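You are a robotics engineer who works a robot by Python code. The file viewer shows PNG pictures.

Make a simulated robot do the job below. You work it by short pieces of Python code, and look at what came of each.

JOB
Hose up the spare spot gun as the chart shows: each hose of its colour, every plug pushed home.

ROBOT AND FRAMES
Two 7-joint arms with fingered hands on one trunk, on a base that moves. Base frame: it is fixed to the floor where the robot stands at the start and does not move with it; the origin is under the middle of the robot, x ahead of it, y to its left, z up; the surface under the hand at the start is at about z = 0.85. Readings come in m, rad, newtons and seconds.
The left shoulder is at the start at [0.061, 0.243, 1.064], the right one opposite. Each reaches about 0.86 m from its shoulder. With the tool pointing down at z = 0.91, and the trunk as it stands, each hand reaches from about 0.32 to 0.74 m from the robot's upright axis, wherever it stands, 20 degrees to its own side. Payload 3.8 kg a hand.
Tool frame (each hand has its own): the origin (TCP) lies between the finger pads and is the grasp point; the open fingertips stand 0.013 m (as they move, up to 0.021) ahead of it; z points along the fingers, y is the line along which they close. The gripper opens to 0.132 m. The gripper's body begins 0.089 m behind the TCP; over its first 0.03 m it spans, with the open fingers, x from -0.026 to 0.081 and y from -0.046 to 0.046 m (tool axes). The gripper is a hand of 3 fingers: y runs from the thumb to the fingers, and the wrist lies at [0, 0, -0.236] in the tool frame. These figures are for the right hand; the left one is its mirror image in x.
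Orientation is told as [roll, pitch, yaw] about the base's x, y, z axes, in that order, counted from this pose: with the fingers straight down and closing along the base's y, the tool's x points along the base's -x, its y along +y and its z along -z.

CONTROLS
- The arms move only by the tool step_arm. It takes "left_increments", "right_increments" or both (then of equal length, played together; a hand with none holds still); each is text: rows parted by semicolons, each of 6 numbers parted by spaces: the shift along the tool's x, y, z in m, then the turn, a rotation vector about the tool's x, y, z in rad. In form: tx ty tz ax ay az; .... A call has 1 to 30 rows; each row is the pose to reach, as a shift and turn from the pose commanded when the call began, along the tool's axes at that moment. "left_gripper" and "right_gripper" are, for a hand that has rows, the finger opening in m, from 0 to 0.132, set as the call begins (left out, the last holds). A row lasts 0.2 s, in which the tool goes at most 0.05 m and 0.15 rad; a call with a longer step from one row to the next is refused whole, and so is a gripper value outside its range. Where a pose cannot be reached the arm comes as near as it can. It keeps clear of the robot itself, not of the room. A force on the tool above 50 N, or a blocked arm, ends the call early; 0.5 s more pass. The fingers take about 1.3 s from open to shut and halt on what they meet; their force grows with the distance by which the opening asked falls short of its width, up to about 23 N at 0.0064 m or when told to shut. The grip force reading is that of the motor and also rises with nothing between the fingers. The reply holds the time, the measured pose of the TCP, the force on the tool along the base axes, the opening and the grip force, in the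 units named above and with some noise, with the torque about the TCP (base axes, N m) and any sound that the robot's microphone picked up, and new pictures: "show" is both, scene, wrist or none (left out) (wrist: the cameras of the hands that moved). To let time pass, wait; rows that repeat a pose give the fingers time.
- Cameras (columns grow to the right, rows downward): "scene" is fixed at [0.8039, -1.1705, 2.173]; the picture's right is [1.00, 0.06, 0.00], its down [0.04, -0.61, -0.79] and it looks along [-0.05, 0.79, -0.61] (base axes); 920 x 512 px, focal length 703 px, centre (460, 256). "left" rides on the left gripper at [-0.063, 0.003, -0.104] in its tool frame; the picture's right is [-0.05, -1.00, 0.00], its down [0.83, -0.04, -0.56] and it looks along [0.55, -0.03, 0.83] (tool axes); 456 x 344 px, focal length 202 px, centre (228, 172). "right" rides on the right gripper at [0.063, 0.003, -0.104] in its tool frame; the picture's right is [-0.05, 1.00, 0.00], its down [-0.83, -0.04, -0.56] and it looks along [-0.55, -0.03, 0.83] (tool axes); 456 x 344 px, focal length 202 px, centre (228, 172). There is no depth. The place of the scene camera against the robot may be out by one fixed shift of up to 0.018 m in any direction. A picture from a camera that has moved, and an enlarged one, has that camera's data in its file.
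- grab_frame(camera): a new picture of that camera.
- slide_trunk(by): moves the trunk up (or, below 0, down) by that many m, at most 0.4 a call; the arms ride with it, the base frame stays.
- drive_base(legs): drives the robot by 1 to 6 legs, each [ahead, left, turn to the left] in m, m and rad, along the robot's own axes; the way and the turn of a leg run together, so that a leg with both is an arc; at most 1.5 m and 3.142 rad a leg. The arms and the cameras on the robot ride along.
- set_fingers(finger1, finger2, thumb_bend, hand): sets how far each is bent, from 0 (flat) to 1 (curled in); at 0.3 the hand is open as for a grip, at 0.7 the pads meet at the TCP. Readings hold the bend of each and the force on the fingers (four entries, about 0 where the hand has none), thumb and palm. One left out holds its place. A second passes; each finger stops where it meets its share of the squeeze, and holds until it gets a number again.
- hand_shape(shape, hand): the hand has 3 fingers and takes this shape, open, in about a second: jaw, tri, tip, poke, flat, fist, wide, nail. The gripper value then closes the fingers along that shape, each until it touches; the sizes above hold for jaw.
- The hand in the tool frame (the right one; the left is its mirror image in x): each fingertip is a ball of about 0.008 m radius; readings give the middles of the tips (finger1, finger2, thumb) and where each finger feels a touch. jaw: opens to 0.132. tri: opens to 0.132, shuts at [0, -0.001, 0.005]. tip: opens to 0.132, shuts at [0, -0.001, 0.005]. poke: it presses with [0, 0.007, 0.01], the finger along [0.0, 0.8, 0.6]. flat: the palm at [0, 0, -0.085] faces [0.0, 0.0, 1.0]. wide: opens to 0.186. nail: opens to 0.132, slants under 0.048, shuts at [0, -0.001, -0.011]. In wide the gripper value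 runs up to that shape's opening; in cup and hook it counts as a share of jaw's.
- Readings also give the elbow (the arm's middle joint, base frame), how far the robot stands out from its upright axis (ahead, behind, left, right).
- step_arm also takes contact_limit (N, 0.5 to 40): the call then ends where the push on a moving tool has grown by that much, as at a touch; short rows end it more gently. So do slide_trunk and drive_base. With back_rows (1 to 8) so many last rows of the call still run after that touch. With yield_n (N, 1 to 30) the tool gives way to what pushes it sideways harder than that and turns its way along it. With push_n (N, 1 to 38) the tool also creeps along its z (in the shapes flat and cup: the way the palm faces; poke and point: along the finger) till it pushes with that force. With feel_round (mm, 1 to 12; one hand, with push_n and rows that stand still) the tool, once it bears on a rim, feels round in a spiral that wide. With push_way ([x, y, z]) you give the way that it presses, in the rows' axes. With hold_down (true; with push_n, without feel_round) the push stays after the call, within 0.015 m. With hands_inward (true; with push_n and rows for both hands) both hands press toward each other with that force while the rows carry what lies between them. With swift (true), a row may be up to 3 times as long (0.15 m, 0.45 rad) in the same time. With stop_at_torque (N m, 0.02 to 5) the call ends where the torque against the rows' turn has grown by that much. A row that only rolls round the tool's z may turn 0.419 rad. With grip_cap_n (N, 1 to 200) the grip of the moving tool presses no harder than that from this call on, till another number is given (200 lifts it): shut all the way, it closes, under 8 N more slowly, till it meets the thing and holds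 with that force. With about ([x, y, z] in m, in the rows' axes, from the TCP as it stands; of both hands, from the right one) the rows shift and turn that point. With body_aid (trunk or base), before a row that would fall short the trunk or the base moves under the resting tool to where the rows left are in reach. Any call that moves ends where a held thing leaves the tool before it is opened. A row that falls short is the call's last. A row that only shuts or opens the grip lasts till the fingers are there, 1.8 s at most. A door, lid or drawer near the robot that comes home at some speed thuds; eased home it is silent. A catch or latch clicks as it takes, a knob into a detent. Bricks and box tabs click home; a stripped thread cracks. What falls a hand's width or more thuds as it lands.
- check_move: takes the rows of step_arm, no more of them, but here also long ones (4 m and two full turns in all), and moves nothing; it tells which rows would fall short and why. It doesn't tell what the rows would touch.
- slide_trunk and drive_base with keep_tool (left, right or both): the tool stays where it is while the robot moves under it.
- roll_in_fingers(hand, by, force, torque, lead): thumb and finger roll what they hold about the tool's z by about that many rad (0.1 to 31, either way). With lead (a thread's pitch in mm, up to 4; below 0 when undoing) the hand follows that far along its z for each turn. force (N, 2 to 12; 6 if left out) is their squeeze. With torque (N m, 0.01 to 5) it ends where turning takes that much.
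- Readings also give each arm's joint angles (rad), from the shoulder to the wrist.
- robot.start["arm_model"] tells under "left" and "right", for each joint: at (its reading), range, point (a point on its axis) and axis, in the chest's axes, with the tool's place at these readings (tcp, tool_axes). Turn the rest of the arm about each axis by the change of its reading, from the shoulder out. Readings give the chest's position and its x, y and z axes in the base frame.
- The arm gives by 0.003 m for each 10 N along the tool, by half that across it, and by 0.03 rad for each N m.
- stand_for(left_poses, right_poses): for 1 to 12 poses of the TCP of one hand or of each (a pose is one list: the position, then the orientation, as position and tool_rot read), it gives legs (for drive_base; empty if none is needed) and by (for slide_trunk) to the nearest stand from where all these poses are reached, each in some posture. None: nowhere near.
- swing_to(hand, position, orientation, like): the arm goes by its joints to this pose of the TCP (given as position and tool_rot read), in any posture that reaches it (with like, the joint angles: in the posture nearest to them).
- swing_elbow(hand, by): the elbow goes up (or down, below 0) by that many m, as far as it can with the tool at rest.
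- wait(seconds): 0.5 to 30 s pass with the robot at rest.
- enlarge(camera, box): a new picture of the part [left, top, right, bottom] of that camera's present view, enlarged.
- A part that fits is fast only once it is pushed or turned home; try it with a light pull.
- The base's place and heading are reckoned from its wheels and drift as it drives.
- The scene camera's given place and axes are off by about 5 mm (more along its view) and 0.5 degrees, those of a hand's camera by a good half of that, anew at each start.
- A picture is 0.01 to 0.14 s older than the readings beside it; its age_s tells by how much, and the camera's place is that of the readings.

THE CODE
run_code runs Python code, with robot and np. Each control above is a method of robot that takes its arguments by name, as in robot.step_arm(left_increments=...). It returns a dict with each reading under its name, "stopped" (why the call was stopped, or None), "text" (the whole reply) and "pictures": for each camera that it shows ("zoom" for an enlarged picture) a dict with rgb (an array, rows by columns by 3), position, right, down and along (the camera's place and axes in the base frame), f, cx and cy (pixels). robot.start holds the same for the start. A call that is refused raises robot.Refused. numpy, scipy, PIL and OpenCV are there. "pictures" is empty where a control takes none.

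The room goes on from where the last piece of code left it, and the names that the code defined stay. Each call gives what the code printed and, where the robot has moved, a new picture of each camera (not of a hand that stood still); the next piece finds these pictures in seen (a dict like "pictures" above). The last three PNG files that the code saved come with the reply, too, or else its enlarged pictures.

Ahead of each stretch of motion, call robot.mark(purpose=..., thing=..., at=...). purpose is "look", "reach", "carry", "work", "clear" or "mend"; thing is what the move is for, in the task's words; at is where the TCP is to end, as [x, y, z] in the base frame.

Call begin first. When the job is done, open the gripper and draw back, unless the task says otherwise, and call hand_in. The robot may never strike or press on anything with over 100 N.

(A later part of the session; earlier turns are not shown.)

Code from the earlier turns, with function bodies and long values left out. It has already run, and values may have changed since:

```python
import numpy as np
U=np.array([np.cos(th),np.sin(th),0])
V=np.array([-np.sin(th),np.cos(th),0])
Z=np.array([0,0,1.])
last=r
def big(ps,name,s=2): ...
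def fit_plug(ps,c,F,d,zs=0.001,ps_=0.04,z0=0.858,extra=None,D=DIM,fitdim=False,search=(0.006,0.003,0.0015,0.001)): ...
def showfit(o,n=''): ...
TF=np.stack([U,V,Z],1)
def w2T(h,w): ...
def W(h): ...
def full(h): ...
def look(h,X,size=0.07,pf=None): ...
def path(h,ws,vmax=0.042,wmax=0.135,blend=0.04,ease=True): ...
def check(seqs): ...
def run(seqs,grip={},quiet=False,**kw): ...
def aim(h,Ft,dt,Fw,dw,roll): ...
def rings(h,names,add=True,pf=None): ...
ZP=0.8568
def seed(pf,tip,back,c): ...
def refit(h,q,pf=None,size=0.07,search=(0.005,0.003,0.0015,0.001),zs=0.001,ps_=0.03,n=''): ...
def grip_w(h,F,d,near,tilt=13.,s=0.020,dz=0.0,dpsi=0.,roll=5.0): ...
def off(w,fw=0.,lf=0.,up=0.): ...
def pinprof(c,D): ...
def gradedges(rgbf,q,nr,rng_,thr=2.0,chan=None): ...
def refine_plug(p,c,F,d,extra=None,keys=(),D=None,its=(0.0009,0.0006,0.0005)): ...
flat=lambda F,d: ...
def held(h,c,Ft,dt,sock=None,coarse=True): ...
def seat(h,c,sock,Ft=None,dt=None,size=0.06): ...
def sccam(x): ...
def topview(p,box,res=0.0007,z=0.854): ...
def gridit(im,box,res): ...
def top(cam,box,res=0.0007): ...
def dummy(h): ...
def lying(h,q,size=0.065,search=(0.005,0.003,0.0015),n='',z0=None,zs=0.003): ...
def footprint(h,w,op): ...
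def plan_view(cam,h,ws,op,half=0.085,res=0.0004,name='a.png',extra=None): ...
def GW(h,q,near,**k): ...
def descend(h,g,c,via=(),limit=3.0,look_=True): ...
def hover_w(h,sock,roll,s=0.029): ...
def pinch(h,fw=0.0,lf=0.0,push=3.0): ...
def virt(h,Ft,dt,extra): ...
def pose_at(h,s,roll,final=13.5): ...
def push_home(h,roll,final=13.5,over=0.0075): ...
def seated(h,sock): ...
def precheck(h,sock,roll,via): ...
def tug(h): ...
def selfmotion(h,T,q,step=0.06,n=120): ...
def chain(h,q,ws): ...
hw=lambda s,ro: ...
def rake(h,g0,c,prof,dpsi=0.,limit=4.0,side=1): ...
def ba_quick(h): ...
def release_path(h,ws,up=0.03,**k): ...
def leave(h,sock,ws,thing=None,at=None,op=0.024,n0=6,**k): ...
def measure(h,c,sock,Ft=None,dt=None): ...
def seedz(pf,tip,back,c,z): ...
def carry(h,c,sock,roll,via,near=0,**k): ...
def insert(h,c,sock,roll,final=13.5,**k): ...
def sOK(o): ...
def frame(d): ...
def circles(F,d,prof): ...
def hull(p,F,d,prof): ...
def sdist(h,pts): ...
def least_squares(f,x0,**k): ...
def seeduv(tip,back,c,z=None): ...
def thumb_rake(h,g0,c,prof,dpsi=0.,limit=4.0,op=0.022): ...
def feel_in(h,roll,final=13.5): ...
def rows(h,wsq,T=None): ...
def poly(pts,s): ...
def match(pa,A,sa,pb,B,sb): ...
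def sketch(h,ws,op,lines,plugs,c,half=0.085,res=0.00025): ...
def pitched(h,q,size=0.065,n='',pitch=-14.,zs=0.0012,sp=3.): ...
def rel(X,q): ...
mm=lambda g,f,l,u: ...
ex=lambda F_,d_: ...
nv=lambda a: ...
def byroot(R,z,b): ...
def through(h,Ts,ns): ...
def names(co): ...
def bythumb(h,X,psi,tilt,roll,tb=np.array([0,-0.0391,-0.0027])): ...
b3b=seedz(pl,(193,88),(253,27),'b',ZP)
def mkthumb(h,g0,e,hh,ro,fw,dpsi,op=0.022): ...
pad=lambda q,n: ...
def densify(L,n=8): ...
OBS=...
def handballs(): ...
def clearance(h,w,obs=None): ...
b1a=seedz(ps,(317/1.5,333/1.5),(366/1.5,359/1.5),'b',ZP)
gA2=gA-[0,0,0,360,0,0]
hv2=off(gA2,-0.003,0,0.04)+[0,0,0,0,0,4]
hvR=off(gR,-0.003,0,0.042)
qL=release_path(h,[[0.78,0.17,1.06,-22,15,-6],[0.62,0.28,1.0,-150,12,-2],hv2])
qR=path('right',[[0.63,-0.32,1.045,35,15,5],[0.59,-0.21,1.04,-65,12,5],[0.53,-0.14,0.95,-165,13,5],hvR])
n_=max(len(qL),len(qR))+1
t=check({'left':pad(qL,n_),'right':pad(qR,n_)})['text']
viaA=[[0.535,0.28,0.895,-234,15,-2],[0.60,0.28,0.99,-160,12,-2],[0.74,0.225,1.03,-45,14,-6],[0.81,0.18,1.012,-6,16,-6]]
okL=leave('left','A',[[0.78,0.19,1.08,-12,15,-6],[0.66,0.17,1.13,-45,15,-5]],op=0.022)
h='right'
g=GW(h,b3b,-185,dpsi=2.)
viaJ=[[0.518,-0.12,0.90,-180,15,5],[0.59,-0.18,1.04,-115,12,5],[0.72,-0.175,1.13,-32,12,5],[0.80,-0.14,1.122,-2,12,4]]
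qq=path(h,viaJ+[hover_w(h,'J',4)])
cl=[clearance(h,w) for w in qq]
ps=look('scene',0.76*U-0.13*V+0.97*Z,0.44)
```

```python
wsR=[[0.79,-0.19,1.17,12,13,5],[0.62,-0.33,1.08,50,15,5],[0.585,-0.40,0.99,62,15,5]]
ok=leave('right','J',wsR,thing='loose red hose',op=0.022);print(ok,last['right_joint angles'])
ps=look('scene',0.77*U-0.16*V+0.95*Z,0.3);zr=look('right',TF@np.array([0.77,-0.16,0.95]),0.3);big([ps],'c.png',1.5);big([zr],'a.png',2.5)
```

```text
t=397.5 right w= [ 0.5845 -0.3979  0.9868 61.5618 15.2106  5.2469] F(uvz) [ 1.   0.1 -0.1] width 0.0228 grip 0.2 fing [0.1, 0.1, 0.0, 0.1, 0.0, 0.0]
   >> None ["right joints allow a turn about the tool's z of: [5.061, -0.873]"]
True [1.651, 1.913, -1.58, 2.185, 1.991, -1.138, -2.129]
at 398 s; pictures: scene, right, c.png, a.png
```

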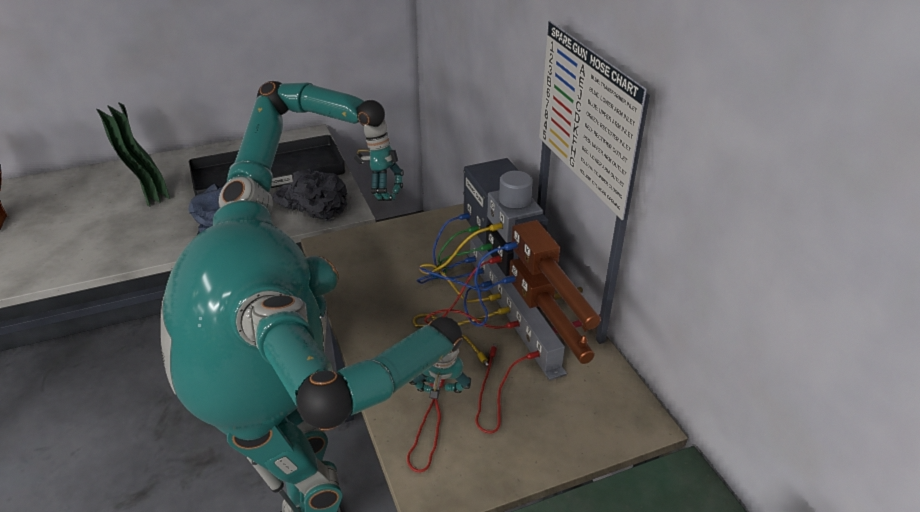

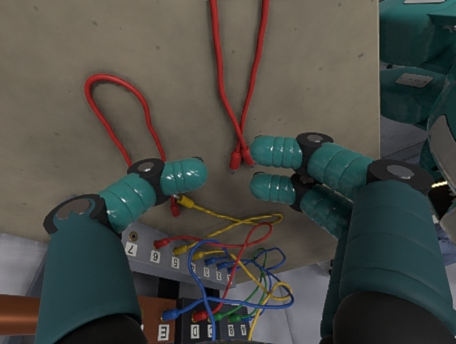

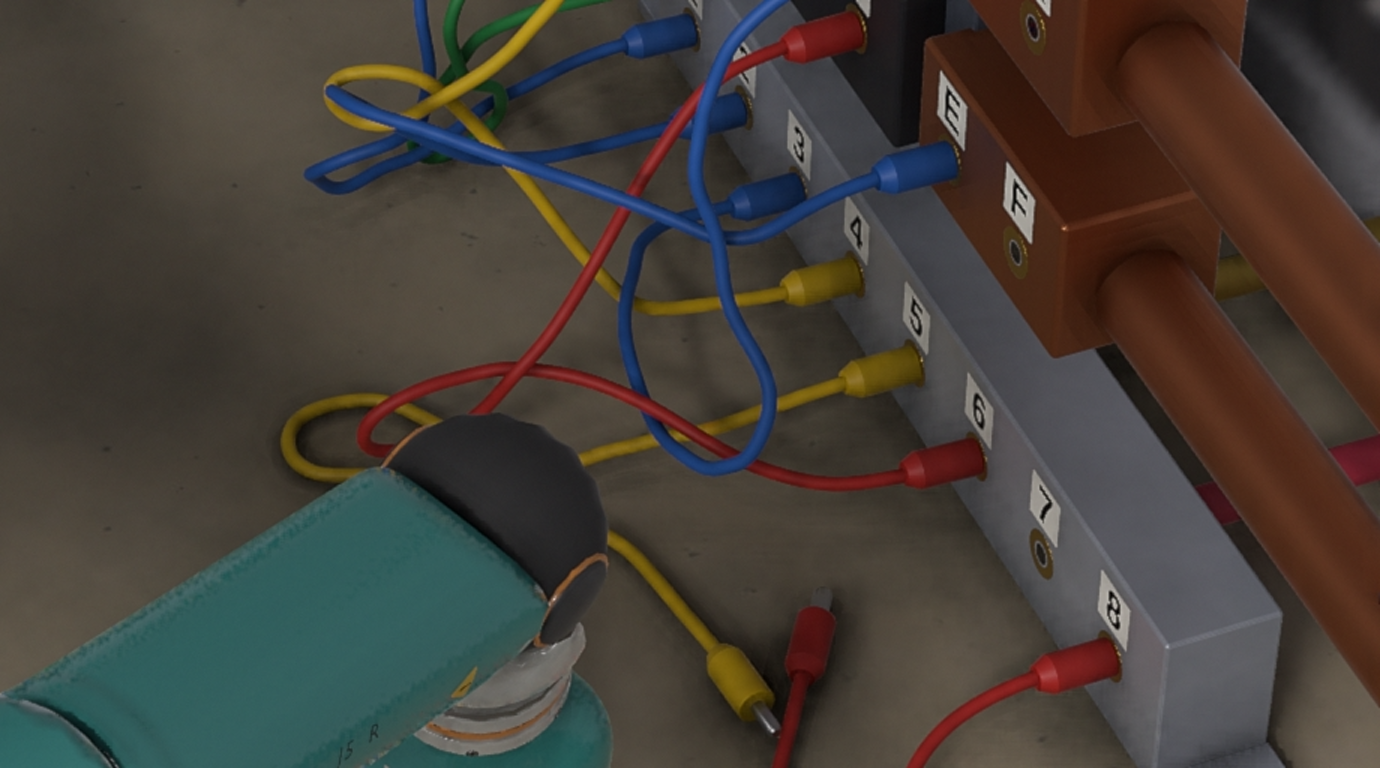

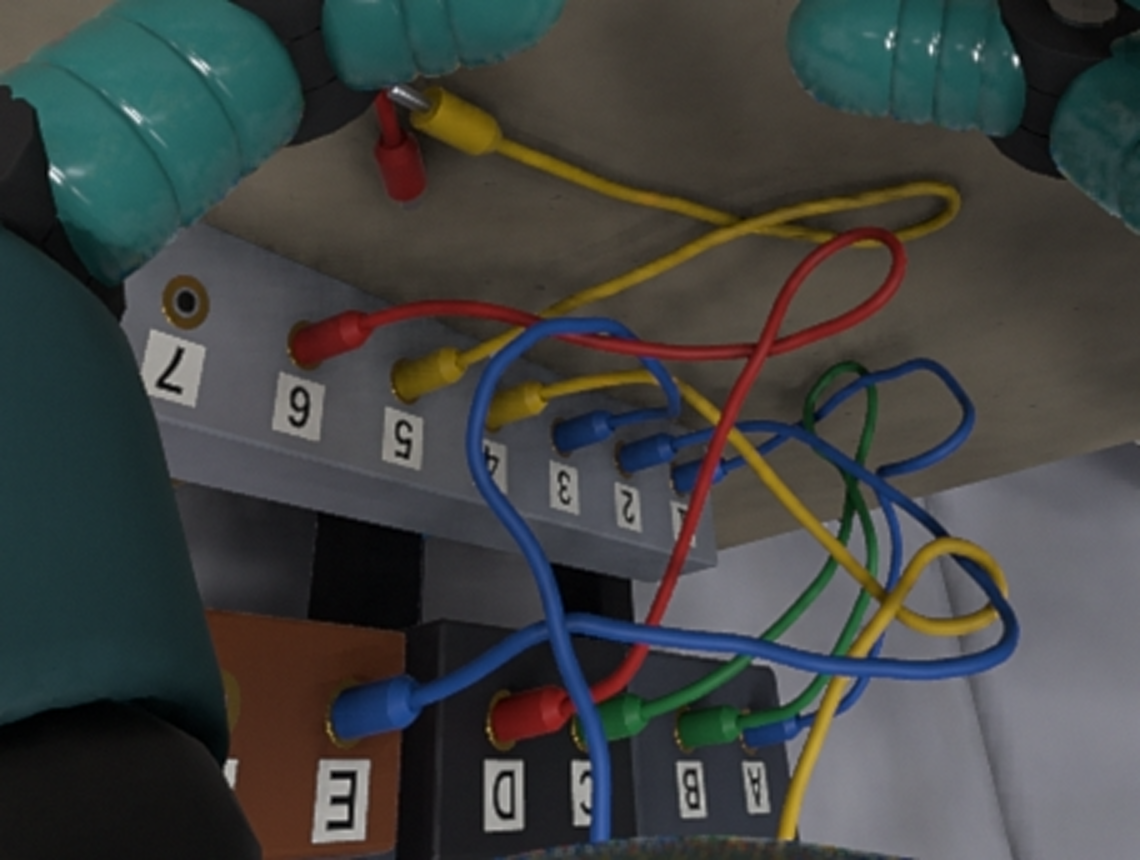

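```python
b3S=[(780,0),(740,35),(712,85),(697,150),(700,195),(718,245),(728,305),(750,350),(768,390),(762,440),(735,465),(700,463),(665,438),(640,395),(626,330),(632,260),(660,225),(730,208)]
match(zr,[(600,830),(598,740),(570,670),(550,590),(520,530),(483,480),(478,410),(500,362),(545,330),(595,323),(640,345),(670,385)],2.5,ps,b3S,1.5)
print('red6');match(zr,[(400,313),(470,308),(540,322),(640,347),(760,350)],2.5,ps,[(905,470),(840,484),(790,478),(740,455),(680,425),(620,393),(560,374),(520,370),(470,375)],1.5)
y2b=seedz(ps,(776/1.5,733/1.5),(712/1.5,648/1.5),'y',ZP);r3a=seedz(ps,(824/1.5,590/1.5),(801/1.5,678/1.5),'r',ZP);zs_=look('scene',y2b['F']+0.02*U,0.1);vis=[]
for q_,n_ in((y2b,'y2b'),(r3a,'r3a')):
    o=fit_plug([zs_],q_['c'],q_['F'],q_['d'],z0=ZP,zs=0.0005,ps_=0.03,search=(0.004,0.002,0.0015));showfit(o,n_);q_.update(F=o['F'],d=o['d']);vis.append(o['vis'][0])
big(vis,'b.png',0.8);print(rel(r3a['F'],y2b),rel(r3a['F']-0.026*r3a['d'],y2b),rel(r3a['F']-0.032*r3a['d'],y2b))
```

```text
[600. 830.] [([0.807, -0.099, 1.053], np.float64(0.0)), ([0.788, -0.127, 1.054], np.float64(0.0)), ([0.711, -0.239, 1.059], np.float64(0.1)), ([0.751, -0.182, 1.056], np.float64(0.1))]
[598. 740.] [([0.844, -0.044, 1.022], np.float64(0.0)), ([0.784, -0.131, 1.032], np.float64(0.0)), ([0.716, -0.231, 1.042], np.float64(0.0)), ([0.766, -0.158, 1.035], np.float64(0.1))]
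[570. 670.] [([0.785, -0.144, 1.013], np.float64(0.1)), ([0.716, -0.24, 1.029], np.float64(0.2)), ([0.792, -0.134, 1.012], np.float64(0.0))]
[550. 590.] [([0.787, -0.15, 0.991], np.float64(0.0)), ([0.724, -0.238, 1.011], np.float64(0.1))]
[520. 530.] [([0.79, -0.164, 0.974], np.float64(0.2)), ([0.733, -0.237, 0.996], np.float64(0.2))]
[483. 480.] [([0.793, -0.179, 0.96], np.float64(0.1)), ([0.748, -0.234, 0.98], np.float64(0.1))]
[478. 410.] [([0.791, -0.185, 0.939], np.float64(0.0)), ([0.78, -0.198, 0.944], np.float64(0.0))]
[500. 362.] [([0.804, -0.156, 0.911], np.float64(0.0)), ([0.789, -0.175, 0.92], np.float64(0.0))]
[545. 330.] [([0.836, -0.083, 0.867], np.float64(0.0)), ([0.777, -0.164, 0.908], np.float64(0.0))]
[595. 323.] [([0.853, -0.013, 0.837], np.float64(0.2)), ([0.771, -0.138, 0.9], np.float64(0.1))]
[640. 345.] [([0.877, 0.071, 0.819], np.float64(0.0)), ([0.771, -0.104, 0.899], np.float64(0.1)), ([0.88, 0.076, 0.816], np.float64(0.2))]
[670. 385.] [([0.921, 0.176, 0.805], np.float64(2.4)), ([0.785, -0.059, 0.901], np.float64(0.0)), ([0.826, 0.013, 0.872], np.float64(0.1))]
red6
[400. 313.] [([0.845, -0.17, 0.882], np.float64(0.0))]
[470. 308.] [([0.812, -0.164, 0.889], np.float64(0.1))]
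[540. 322.] [([0.793, -0.145, 0.895], np.float64(0.1))]
[640. 347.] [([0.765, -0.116, 0.905], np.float64(0.0))]
[760. 350.] [([0.726, -0.087, 0.91], np.float64(0.0))]
y2b F uvz [ 0.7634 -0.2469  0.8571] yaw_t -85.5 pitch 1.5 [(120, 0.09)]
r3a F uvz [ 0.8039 -0.2129  0.8564] yaw_t 56.0 pitch -1.6 [(131, 0.14)]
[30.7 43.   7.6] [10.4 26.8  8.3] [ 5.7 23.1  8.4]
at 398 s; pictures: b.png
```

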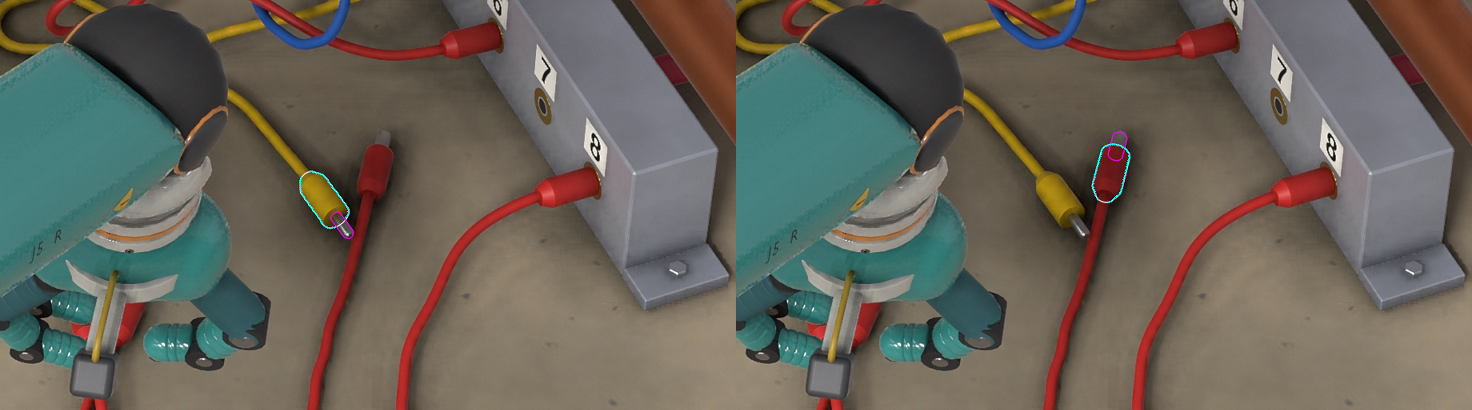

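```python
h='left'
OBS['b3']=densify([[0.857,-0.137,1.12],[0.82,-0.135,1.11],[0.797,-0.13,1.085],[0.788,-0.127,1.054],[0.784,-0.131,1.032],[0.785,-0.144,1.013],[0.787,-0.15,0.991],[0.79,-0.164,0.974],[0.793,-0.179,0.96],[0.791,-0.185,0.939],[0.789,-0.175,0.92],[0.777,-0.164,0.908],[0.771,-0.138,0.90],[0.771,-0.104,0.899]])
OBS['r1']=densify([[0.857,-0.177,0.885],[0.812,-0.164,0.889],[0.793,-0.145,0.895],[0.765,-0.116,0.905],[0.726,-0.087,0.91],[0.68,-0.062,0.888],[0.672,-0.057,0.873],[0.70,-0.064,0.862],[0.719,-0.075,0.881],[0.726,-0.087,0.905],[0.758,-0.063,0.95],[0.785,-0.067,0.983],[0.814,-0.062,1.009]])
g=GW(h,y2b,-87,tilt=13.);print(g)
PY=[(16.2,22.5,-8.5,-2.5),(14.8,20.6,-8.5,-2.5),(11,20.3,-7.5,-2),(7,19.8,-6,-1.3),(3,18.8,-4,-0.6),(-1,17,-1.3,0),(-4.5,14.6,2,0.4),(-7.8,12.3,4.2,0.8),(-11,11,5,1),(-13,10.7,5,1)]
rk=[mkthumb(h,g,*p_,dp) for p_,dp in zip(PY,np.linspace(0,-11,len(PY)))]
hv=off(rk[0],0.012,-0.012,0.022);hv[5]=4
show=lambda ws:[print(np.round(w,3),{k:v for k,v in clearance(h,w).items() if v[0]<25}) for w in ws]
wsL=[[0.62,-0.02,1.13,-70,13,-3],[0.655,-0.20,1.02,-85,13,0],[0.72,-0.245,0.92,-86,13,3],hv]
q=path(h,wsL);cl=[clearance(h,w) for w in q];print({k:min((c[k][0],i,c[k][1]) for i,c in enumerate(cl)) for k in OBS},len(q));show([hv]+rk[::3])
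viaG=[[0.715,-0.24,0.885,-97,13,-5],[0.665,-0.22,0.99,-88,13,-5],[0.665,-0.13,1.10,-55,14,-6],[0.755,-0.02,1.145,-15,15,-7],[0.815,0.013,1.125,-4,16,-7]]
qq=np.concatenate([a+(np.array(b)-a)*np.linspace(0,1,6)[:,None] for a,b in zip(np.array([rk[-1]]+viaG),viaG+[hover_w(h,'G',-7)])]);cl=[clearance(h,w) for w in qq];print({k:min((c[k][0],i,c[k][1]) for i,c in enumerate(cl)) for k in OBS})
print(precheck(h,'G',-7,wsL+[rk[0],rk[-1]]+viaG))
```

```text
[  0.7603  -0.2284   0.8497 -85.5122  13.      -5.    ]
{'yel': (100, 7, (0, -0.058, -0.048)), 'blu': (41, 14, (0.068, 0.003, -0.11)), 'grn': (166, 15, (0.068, 0.003, -0.11)), 'b3': (22, 15, (0, -0.046, -0.067)), 'r1': (58, 15, (0, -0.043, -0.019))} 16
[  0.748  -0.239   0.879 -85.512  13.      4.   ] {'b3': (22, (0, -0.046, -0.067))}
[  0.759  -0.226   0.857 -85.512  13.      8.5  ] {'b3': (9, (0, -0.018, -0.11))}
[  0.749  -0.227   0.856 -89.179  13.      6.   ] {'b3': (12, (0, -0.018, -0.11))}
[  0.736  -0.228   0.853 -92.846  13.     -2.   ] {'b3': (10, (0, -0.018, -0.11))}
[  0.727  -0.228   0.85  -96.512  13.     -5.   ] {'b3': (11, (0, -0.018, -0.11))}
{'yel': (17, 35, (-0.012, 0.042, -0.02)), 'blu': (37, 7, (0.068, 0.003, -0.11)), 'grn': (101, 35, (0, -0.02, -0.012)), 'b3': (11, 0, (0, -0.018, -0.11)), 'r1': (26, 0, (0.068, 0.003, -0.11))}
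every row is in reach
True
at 398 s; pictures: scene
```

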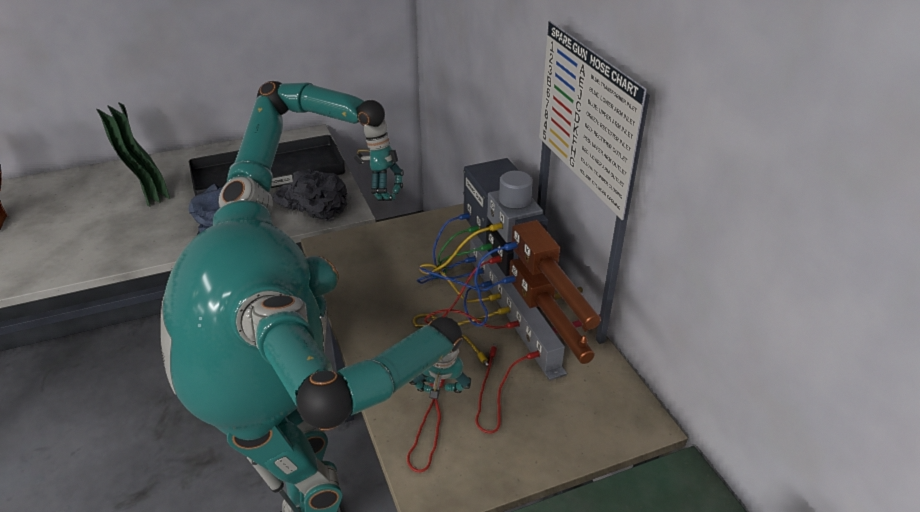

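```python
hv=hv+[0,0,0.006,0,0,0];q=path(h,wsL[:-1]+[hv])
robot.mark(purpose='reach',thing='free plug of the yellow hose from socket 5',at=list(w2T(h,g)[0]))
r=run({h:np.r_[q,q[-1:]]})
o=lying(h,y2b,n='y2b');g=GW(h,y2b,-87,tilt=13.);print(g)
rk=[mkthumb(h,g,*p_,dp) for p_,dp in zip(PY,np.linspace(0,-11,len(PY)))]
plan_view(h,h,[rk[1],rk[-1]],0.022,name='b.png',extra=o['vis'][0])
```

```text
t=401.5 left w= [  0.7508  -0.2387   0.887  -85.3884  13.1582   3.9447] F(uvz) [-0.9 -0.5  0.1] width 0.0223 grip 0.0 fing [0.0, 0.1, 0.0, 0.0, 0.0, 0.0]
   >> None ["left joints allow a turn about the tool's z of: [4.189, -1.92]"]
y2b F uvz [ 0.7638 -0.2481  0.8569] yaw_t -85.0 pitch 0.9 (131, 54, 7, 'sd z 0.3 pitch 0.3')
[  0.7606  -0.2297   0.8497 -84.9508  13.      -5.    ]
at 402 s; pictures: scene, left, b.png
```

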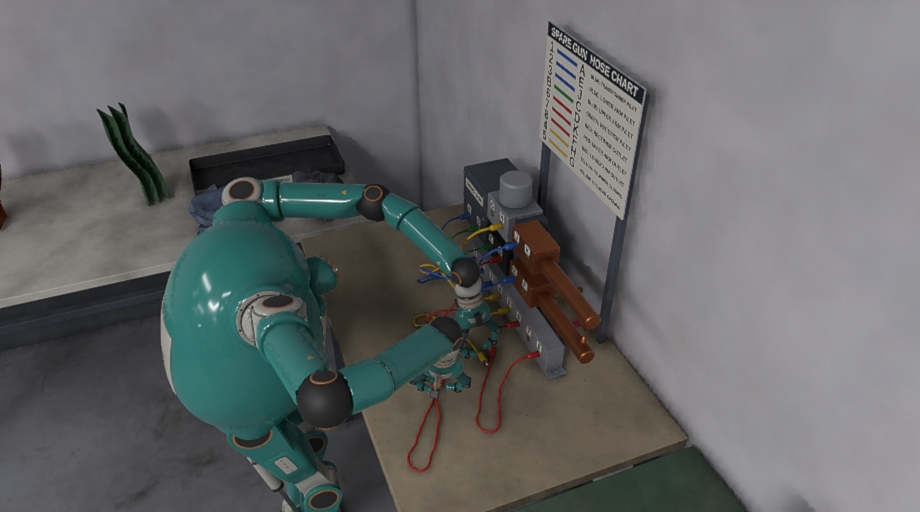

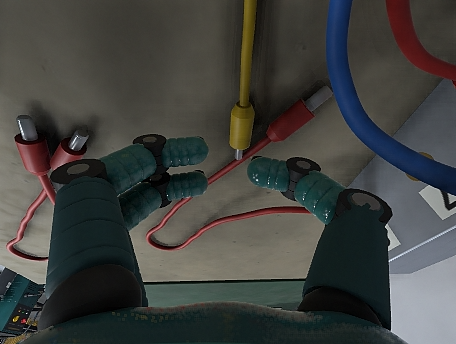

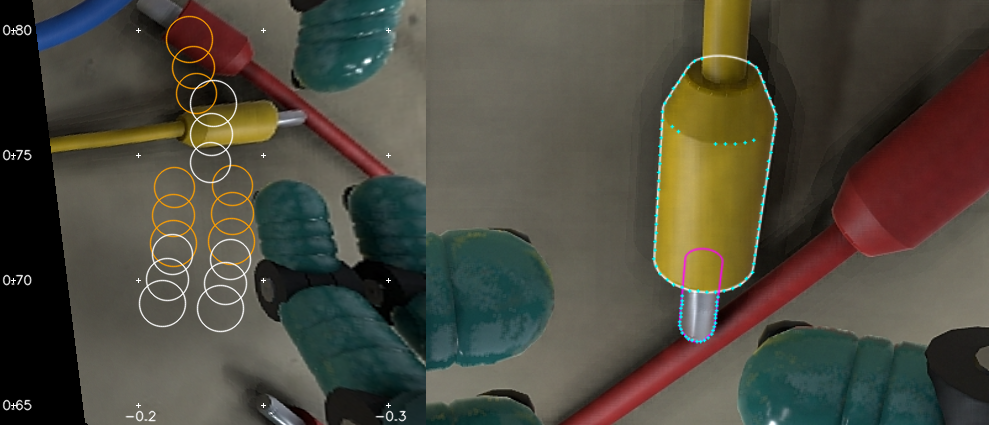

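```python
w0=W(h);end=mkthumb(h,g,-13,10.0,5,1,-11)
q=[w0+(rk[0]-w0)*np.r_[[min(1,t*1.4)]*2,t**1.5,[min(1,t*1.3)]*3] for t in(0.25,0.5,0.7,0.87)]+rk+[end+[0,0,u/1000,0,0,0] for u in(-0.7,-1.8,-2.8,-3.6)]
r=run({h:q},contact_limit=4.0);print('   off plan (uvz mm)',np.round((W(h)-end)[:3]*1000,1))
o=held(h,'y',np.array([0.019,-0.004,-0.002]),np.array([0.974,0,0.225]));big(o['vis'],'a.png',1);ok,fw=sOK(o);print(ok,fw)
ok=ok and pinch(h,fw)
if ok:
    wG=hover_w(h,'G',-7);robot.mark(purpose='carry',thing='yellow hose plug to socket G',at=list(w2T(h,wG)[0]))
    q=path(h,viaG+[wG]);q=np.r_[q[:-1],[q[-1]+(q[-2]-q[-1])*0.3],q[-1:],q[-1:]];k=int(np.argmax(q[:,0]>0.775));print(len(q),k)
    r=run({h:q[:k]});f_=np.linalg.norm(r['left_wrist_force']);ok=not r['stopped'] and f_<3.5
    if ok:
        r=run({h:q[k:]});f_=np.linalg.norm(r['left_wrist_force']);ok=not r['stopped'] and f_<6
    ok=ok and insert(h,'y','G',-7)
print(ok)
ps=look('scene',0.77*U-0.08*V+0.99*Z,0.42);big([ps],'c.png',1.5);big([look('right',TF@np.array([0.77,-0.1,0.97]),0.36)],'b.png',2.3)
```

```text
t=405.7 left w= [  0.7268  -0.2288   0.8501 -95.8012  12.7603  -4.9957] F(uvz) [0.2 0.  1.1] width 0.022 grip 0.0 fing [0.2, 0.0, 0.0, 0.1, 0.4, 0.1]
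   >> stopped in row 17 (left hand): the force on the tool changed by as much as was asked; the commanded pose now lies on the row's line, as far along as the tool got ['left_touch: [-, -, [-0.0043, -0.0212, -0.0062]]', "left joints allow a turn about the tool's z of: [3.84, -2.269]", "stopped in row 17 (left hand): the force on the tool changed by as much as was asked; the commanded pose now lies on the row's line, as far along as the tool got"]
   off plan (uvz mm) [-0.6  0.6  0.4]
held F uvz [ 0.7298 -0.252   0.8566] yaw_t -94.9 pitch -0.2 (117, 35, 5, 'sd z 0.2 pitch 0.3')
   in tool [ 0.0237 -0.0048 -0.0018] tilt 12.9 yaw -0.9
False 0.003
False
at 406 s; pictures: scene, left, a.png, c.png, b.png
```

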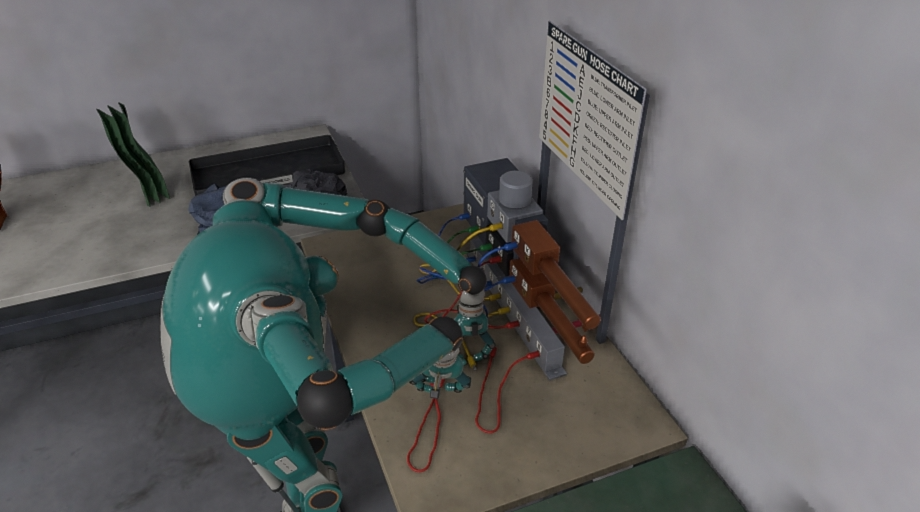

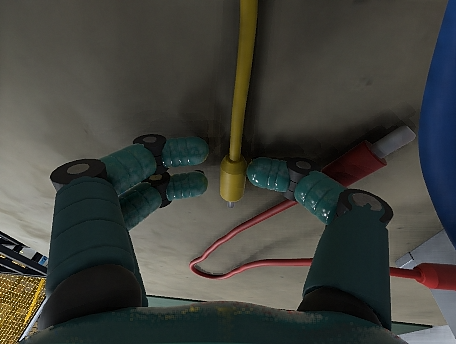

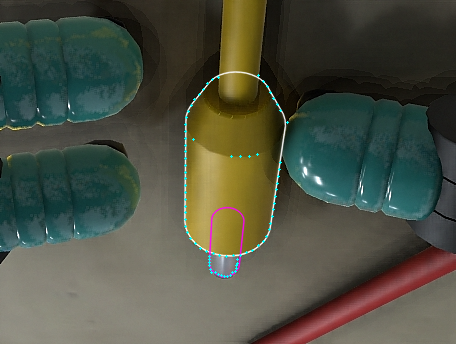

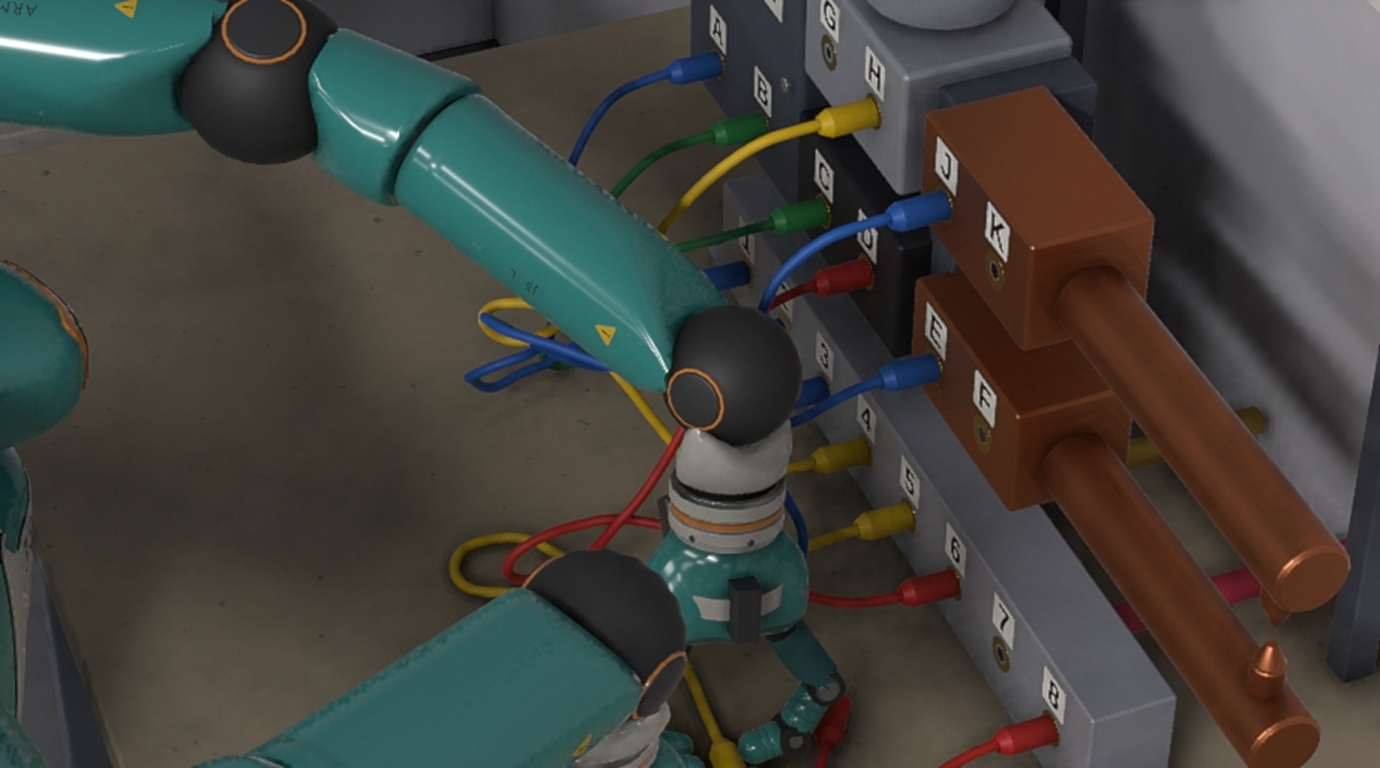

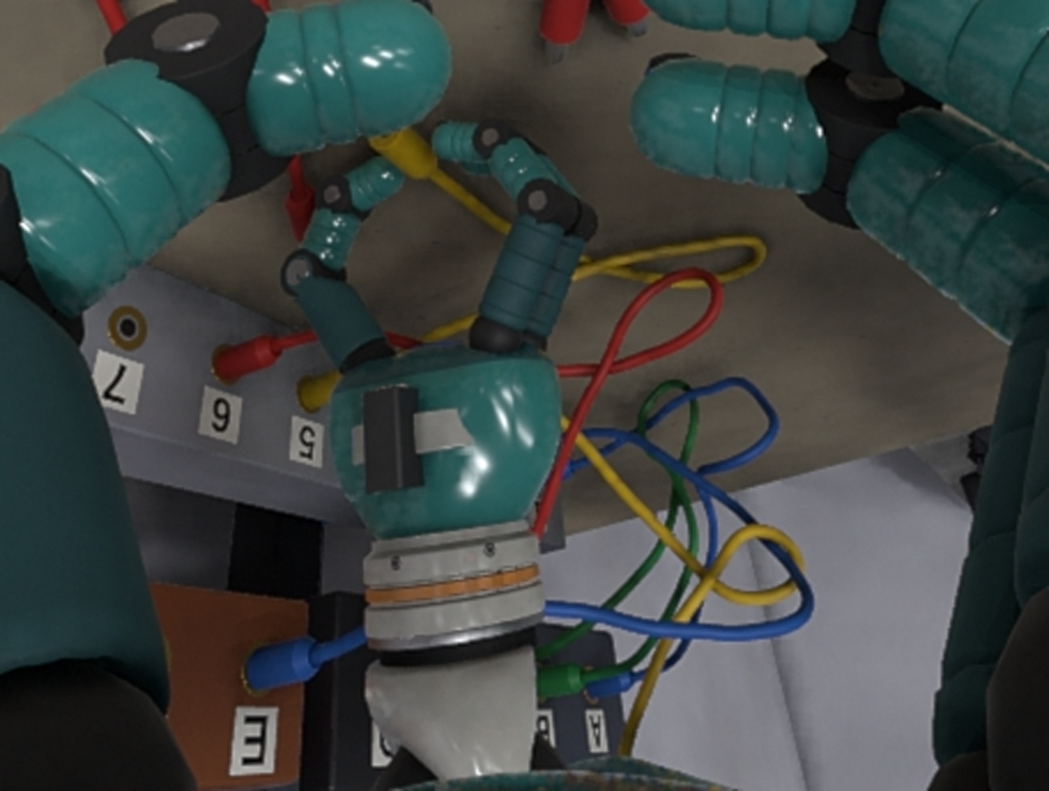

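```python
w0=W(h);r=run({h:[off(w0,0.0025,0.0015,0.0004),off(w0,0.0046,0.0018,0.0002)]},quiet=True)
w1=off(w0,0.0046,0.0018,0);r=run({h:[w1]*3},{h:0.0},push_n=3.0);ok=r['left_gripper_force']>8 and r['left_width']>0.004
if ok:
    wG=hover_w(h,'G',-7);robot.mark(purpose='carry',thing='yellow hose plug to socket G',at=list(w2T(h,wG)[0]))
    q=path(h,viaG+[wG]);q=np.r_[q[:-1],[q[-1]+(q[-2]-q[-1])*0.3],q[-1:],q[-1:]];k=int(np.argmax((q[:,0]>0.775)&(q[:,2]>1)));print(len(q),k)
    r=run({h:q[:k]});f_=np.linalg.norm(r['left_wrist_force']);ok=not r['stopped'] and f_<3.5
    if ok:
        r=run({h:q[k:]});f_=np.linalg.norm(r['left_wrist_force']);ok=not r['stopped'] and f_<6
    ok=ok and insert(h,'y','G',-7)
print(ok)
ps=look('scene',0.77*U-0.08*V+0.99*Z,0.42);big([ps],'c.png',1.5);big([look('right',TF@np.array([0.77,-0.1,0.97]),0.36)],'b.png',2.3)
```

```text
t=408.4 left w= [  0.7273  -0.2336   0.8492 -95.6601  12.7349  -5.0637] F(uvz) [-0.2 -0.4  1.4] width 0.0106 grip 22.6 fing [4.9, 5.7, 0.1, 0.0, 10.2, 0.1]
   >> None ['left_mean force: [-0.44, 0.2, 2.32]', 'left_touch: [[-0.0112, 0.0058, -0.0101], [0.0114, 0.0069, -0.0091], [0.0, -0.0077, -0.0108]]', 'right_mean force: [0.03, 0.11, 0.27]', "left joints allow a turn about the tool's z of: [3.84, -2.269]"]
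19 14
t=411.9 left w= [  0.7679  -0.0119   1.1389 -12.4373  15.3079  -7.0371] F(uvz) [-0.   0.1 -1.6] width 0.007 grip 22.8 fing [8.2, 11.1, 0.1, 0.0, 20.0, 0.1]
   >> None ['left_touch: [[-0.009, 0.0046, -0.011], [0.0114, 0.0054, -0.0074], [0.0009, -0.0081, -0.0082]]', "left joints allow a turn about the tool's z of: [5.411, -1.047]"]
t=413.0 left w= [ 0.843   0.0121  1.1134 -3.0254 17.2994 -6.7476] F(uvz) [-1.2 -0.6 -1. ] width 0.0069 grip 23.3 fing [8.1, 11.2, 0.0, 0.0, 20.1, 0.0]
   >> None ['left_touch: [[-0.0092, 0.0046, -0.0116], [0.0106, 0.0066, -0.0074], [0.0011, -0.0083, -0.0085]]', "left joints allow a turn about the tool's z of: [5.411, -0.873]"]
held F uvz [0.8647 0.0144 1.1223] yaw_t 1.6 pitch 7.9 (64, 41, 8, 'sd z 0.3 pitch 0.4')
   in tool [ 0.0233 -0.0023 -0.0024] tilt 8.9 yaw -3.6
   ring off(vz mm) [1.4 0.3] r 0.01018 q 0.77
   tip-socket (uvz mm) [-8.9  0.   4.8]
t=415.2 left w= [ 0.859   0.0124  1.1115 -3.717  12.1744 -7.277 ] F(uvz) [-4.3 -1.9 -2. ] width 0.0066 grip 22.8 fing [8.8, 11.9, 0.1, 0.1, 19.7, 0.1]
   >> None ['left_touch: [[-0.0084, 0.0054, -0.0116], [0.0106, 0.0073, -0.0071], [0.0011, -0.0084, -0.0086]]', "left joints allow a turn about the tool's z of: [5.236, -1.047]"]
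   body 8.0 mm from the ring
t=416.8 left w= [ 0.8698  0.0113  1.111  -3.5476 13.417  -7.2357] F(uvz) [-16.1   1.   -2.4] width 0.0065 grip 22.5 fing [11.9, 11.1, 0.0, 0.0, 23.7, 0.0]
   >> None ['left_touch: [[-0.0095, 0.0052, -0.0099], [0.0101, 0.0059, -0.0065], [0.0016, -0.0082, -0.0089]]', "left joints allow a turn about the tool's z of: [5.236, -0.873]", 'heard: snap']
t=417.7 left w= [ 0.8693  0.012   1.1121 -3.5279 13.906  -7.3526] F(uvz) [ 4.7 -1.3 -0.6] width 0.0064 grip 22.8 fing [8.7, 11.6, 0.0, 0.0, 20.6, 0.0]
   >> None ['left_mean force: [4.73, 1.07, -0.28]', 'left_touch: [[-0.0088, 0.0057, -0.0101], [0.011, 0.0061, -0.0056], [0.0009, -0.007, -0.0085]]', 'right_mean force: [-0.36, -0.19, 0.25]', "left joints allow a turn about the tool's z of: [5.236, -1.047]"]
   pull 4.7 N, hand came back 0.5 mm
RESULT True
True
at 418 s; pictures: scene, left, a.png, c.png, b.png
```

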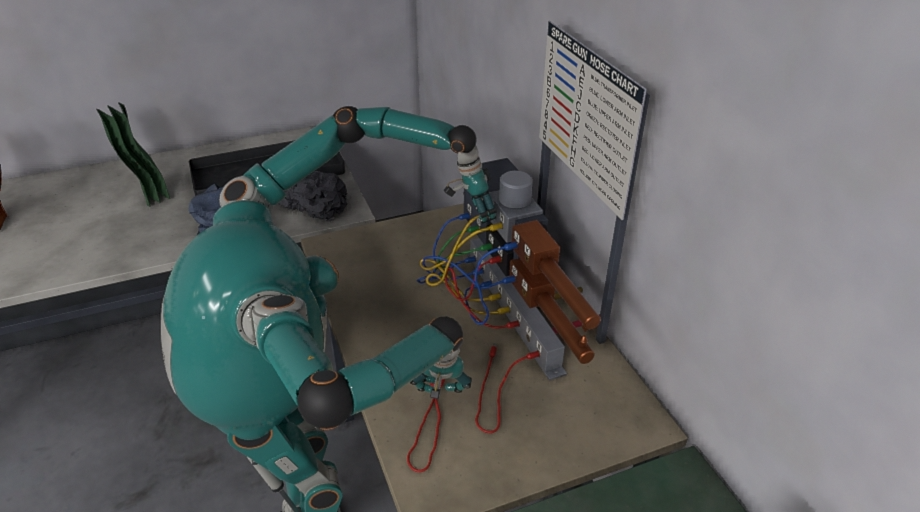

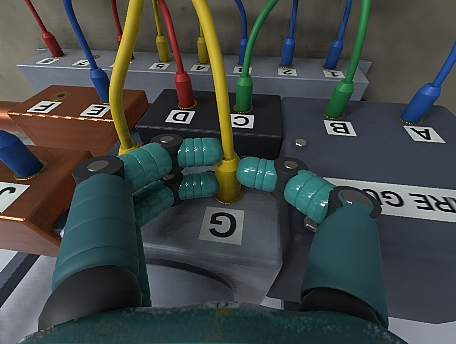

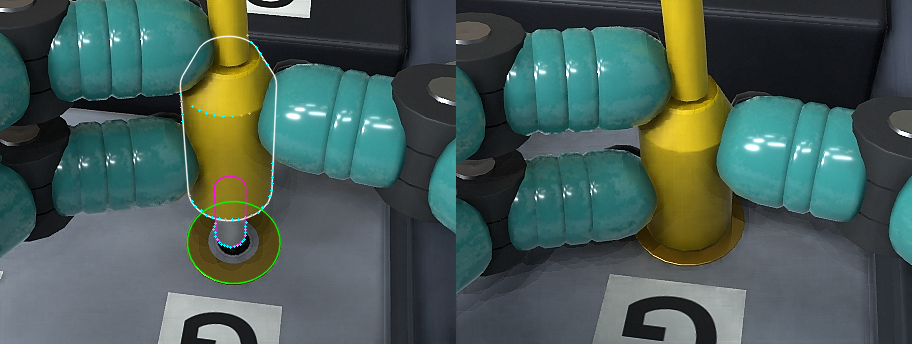

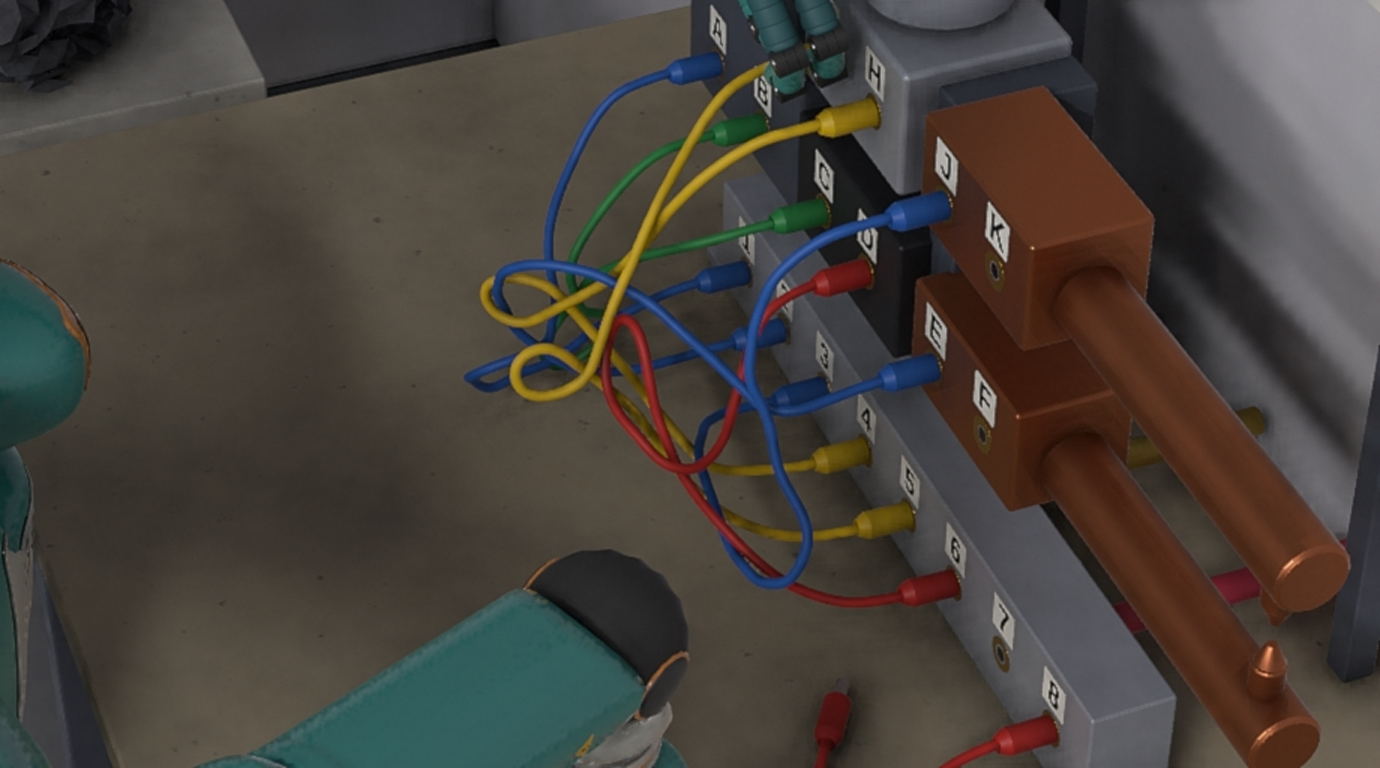

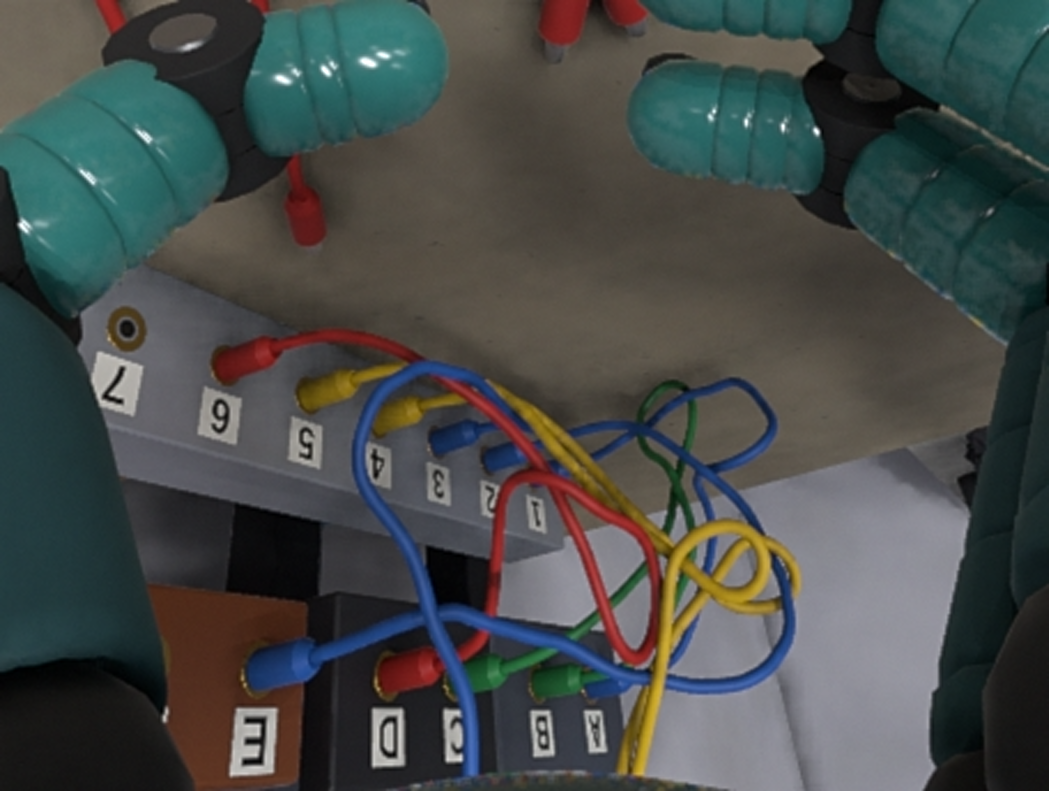

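```python
ok=leave('left','G',[[0.78,0.06,1.19,-10,15,-6],[0.62,0.22,1.16,-38,22,-5]],op=0.024);print(ok)
h='right';pr=full('right');z2=look('right',TF@np.array([0.622,-0.275,0.857]),0.11);big([z2],'a.png',2)
ps=look('scene',0.78*U-0.22*V+0.92*Z,0.3);zr=look('right',TF@np.array([0.77,-0.16,0.95]),0.3);big([ps],'c.png',1.3);big([zr],'b.png',2)
```

```text
t=421.0 left w= [  0.6185   0.2184   1.1568 -37.937   21.8493  -5.0371] F(uvz) [0.2 0.  0.1] width 0.0233 grip 0.0 fing [0.0, 0.1, 0.0, 0.0, 0.0, 0.0]
   >> None ["left joints allow a turn about the tool's z of: [4.712, -1.222]"]
True
at 421 s; pictures: scene, left, a.png, c.png, b.png
```

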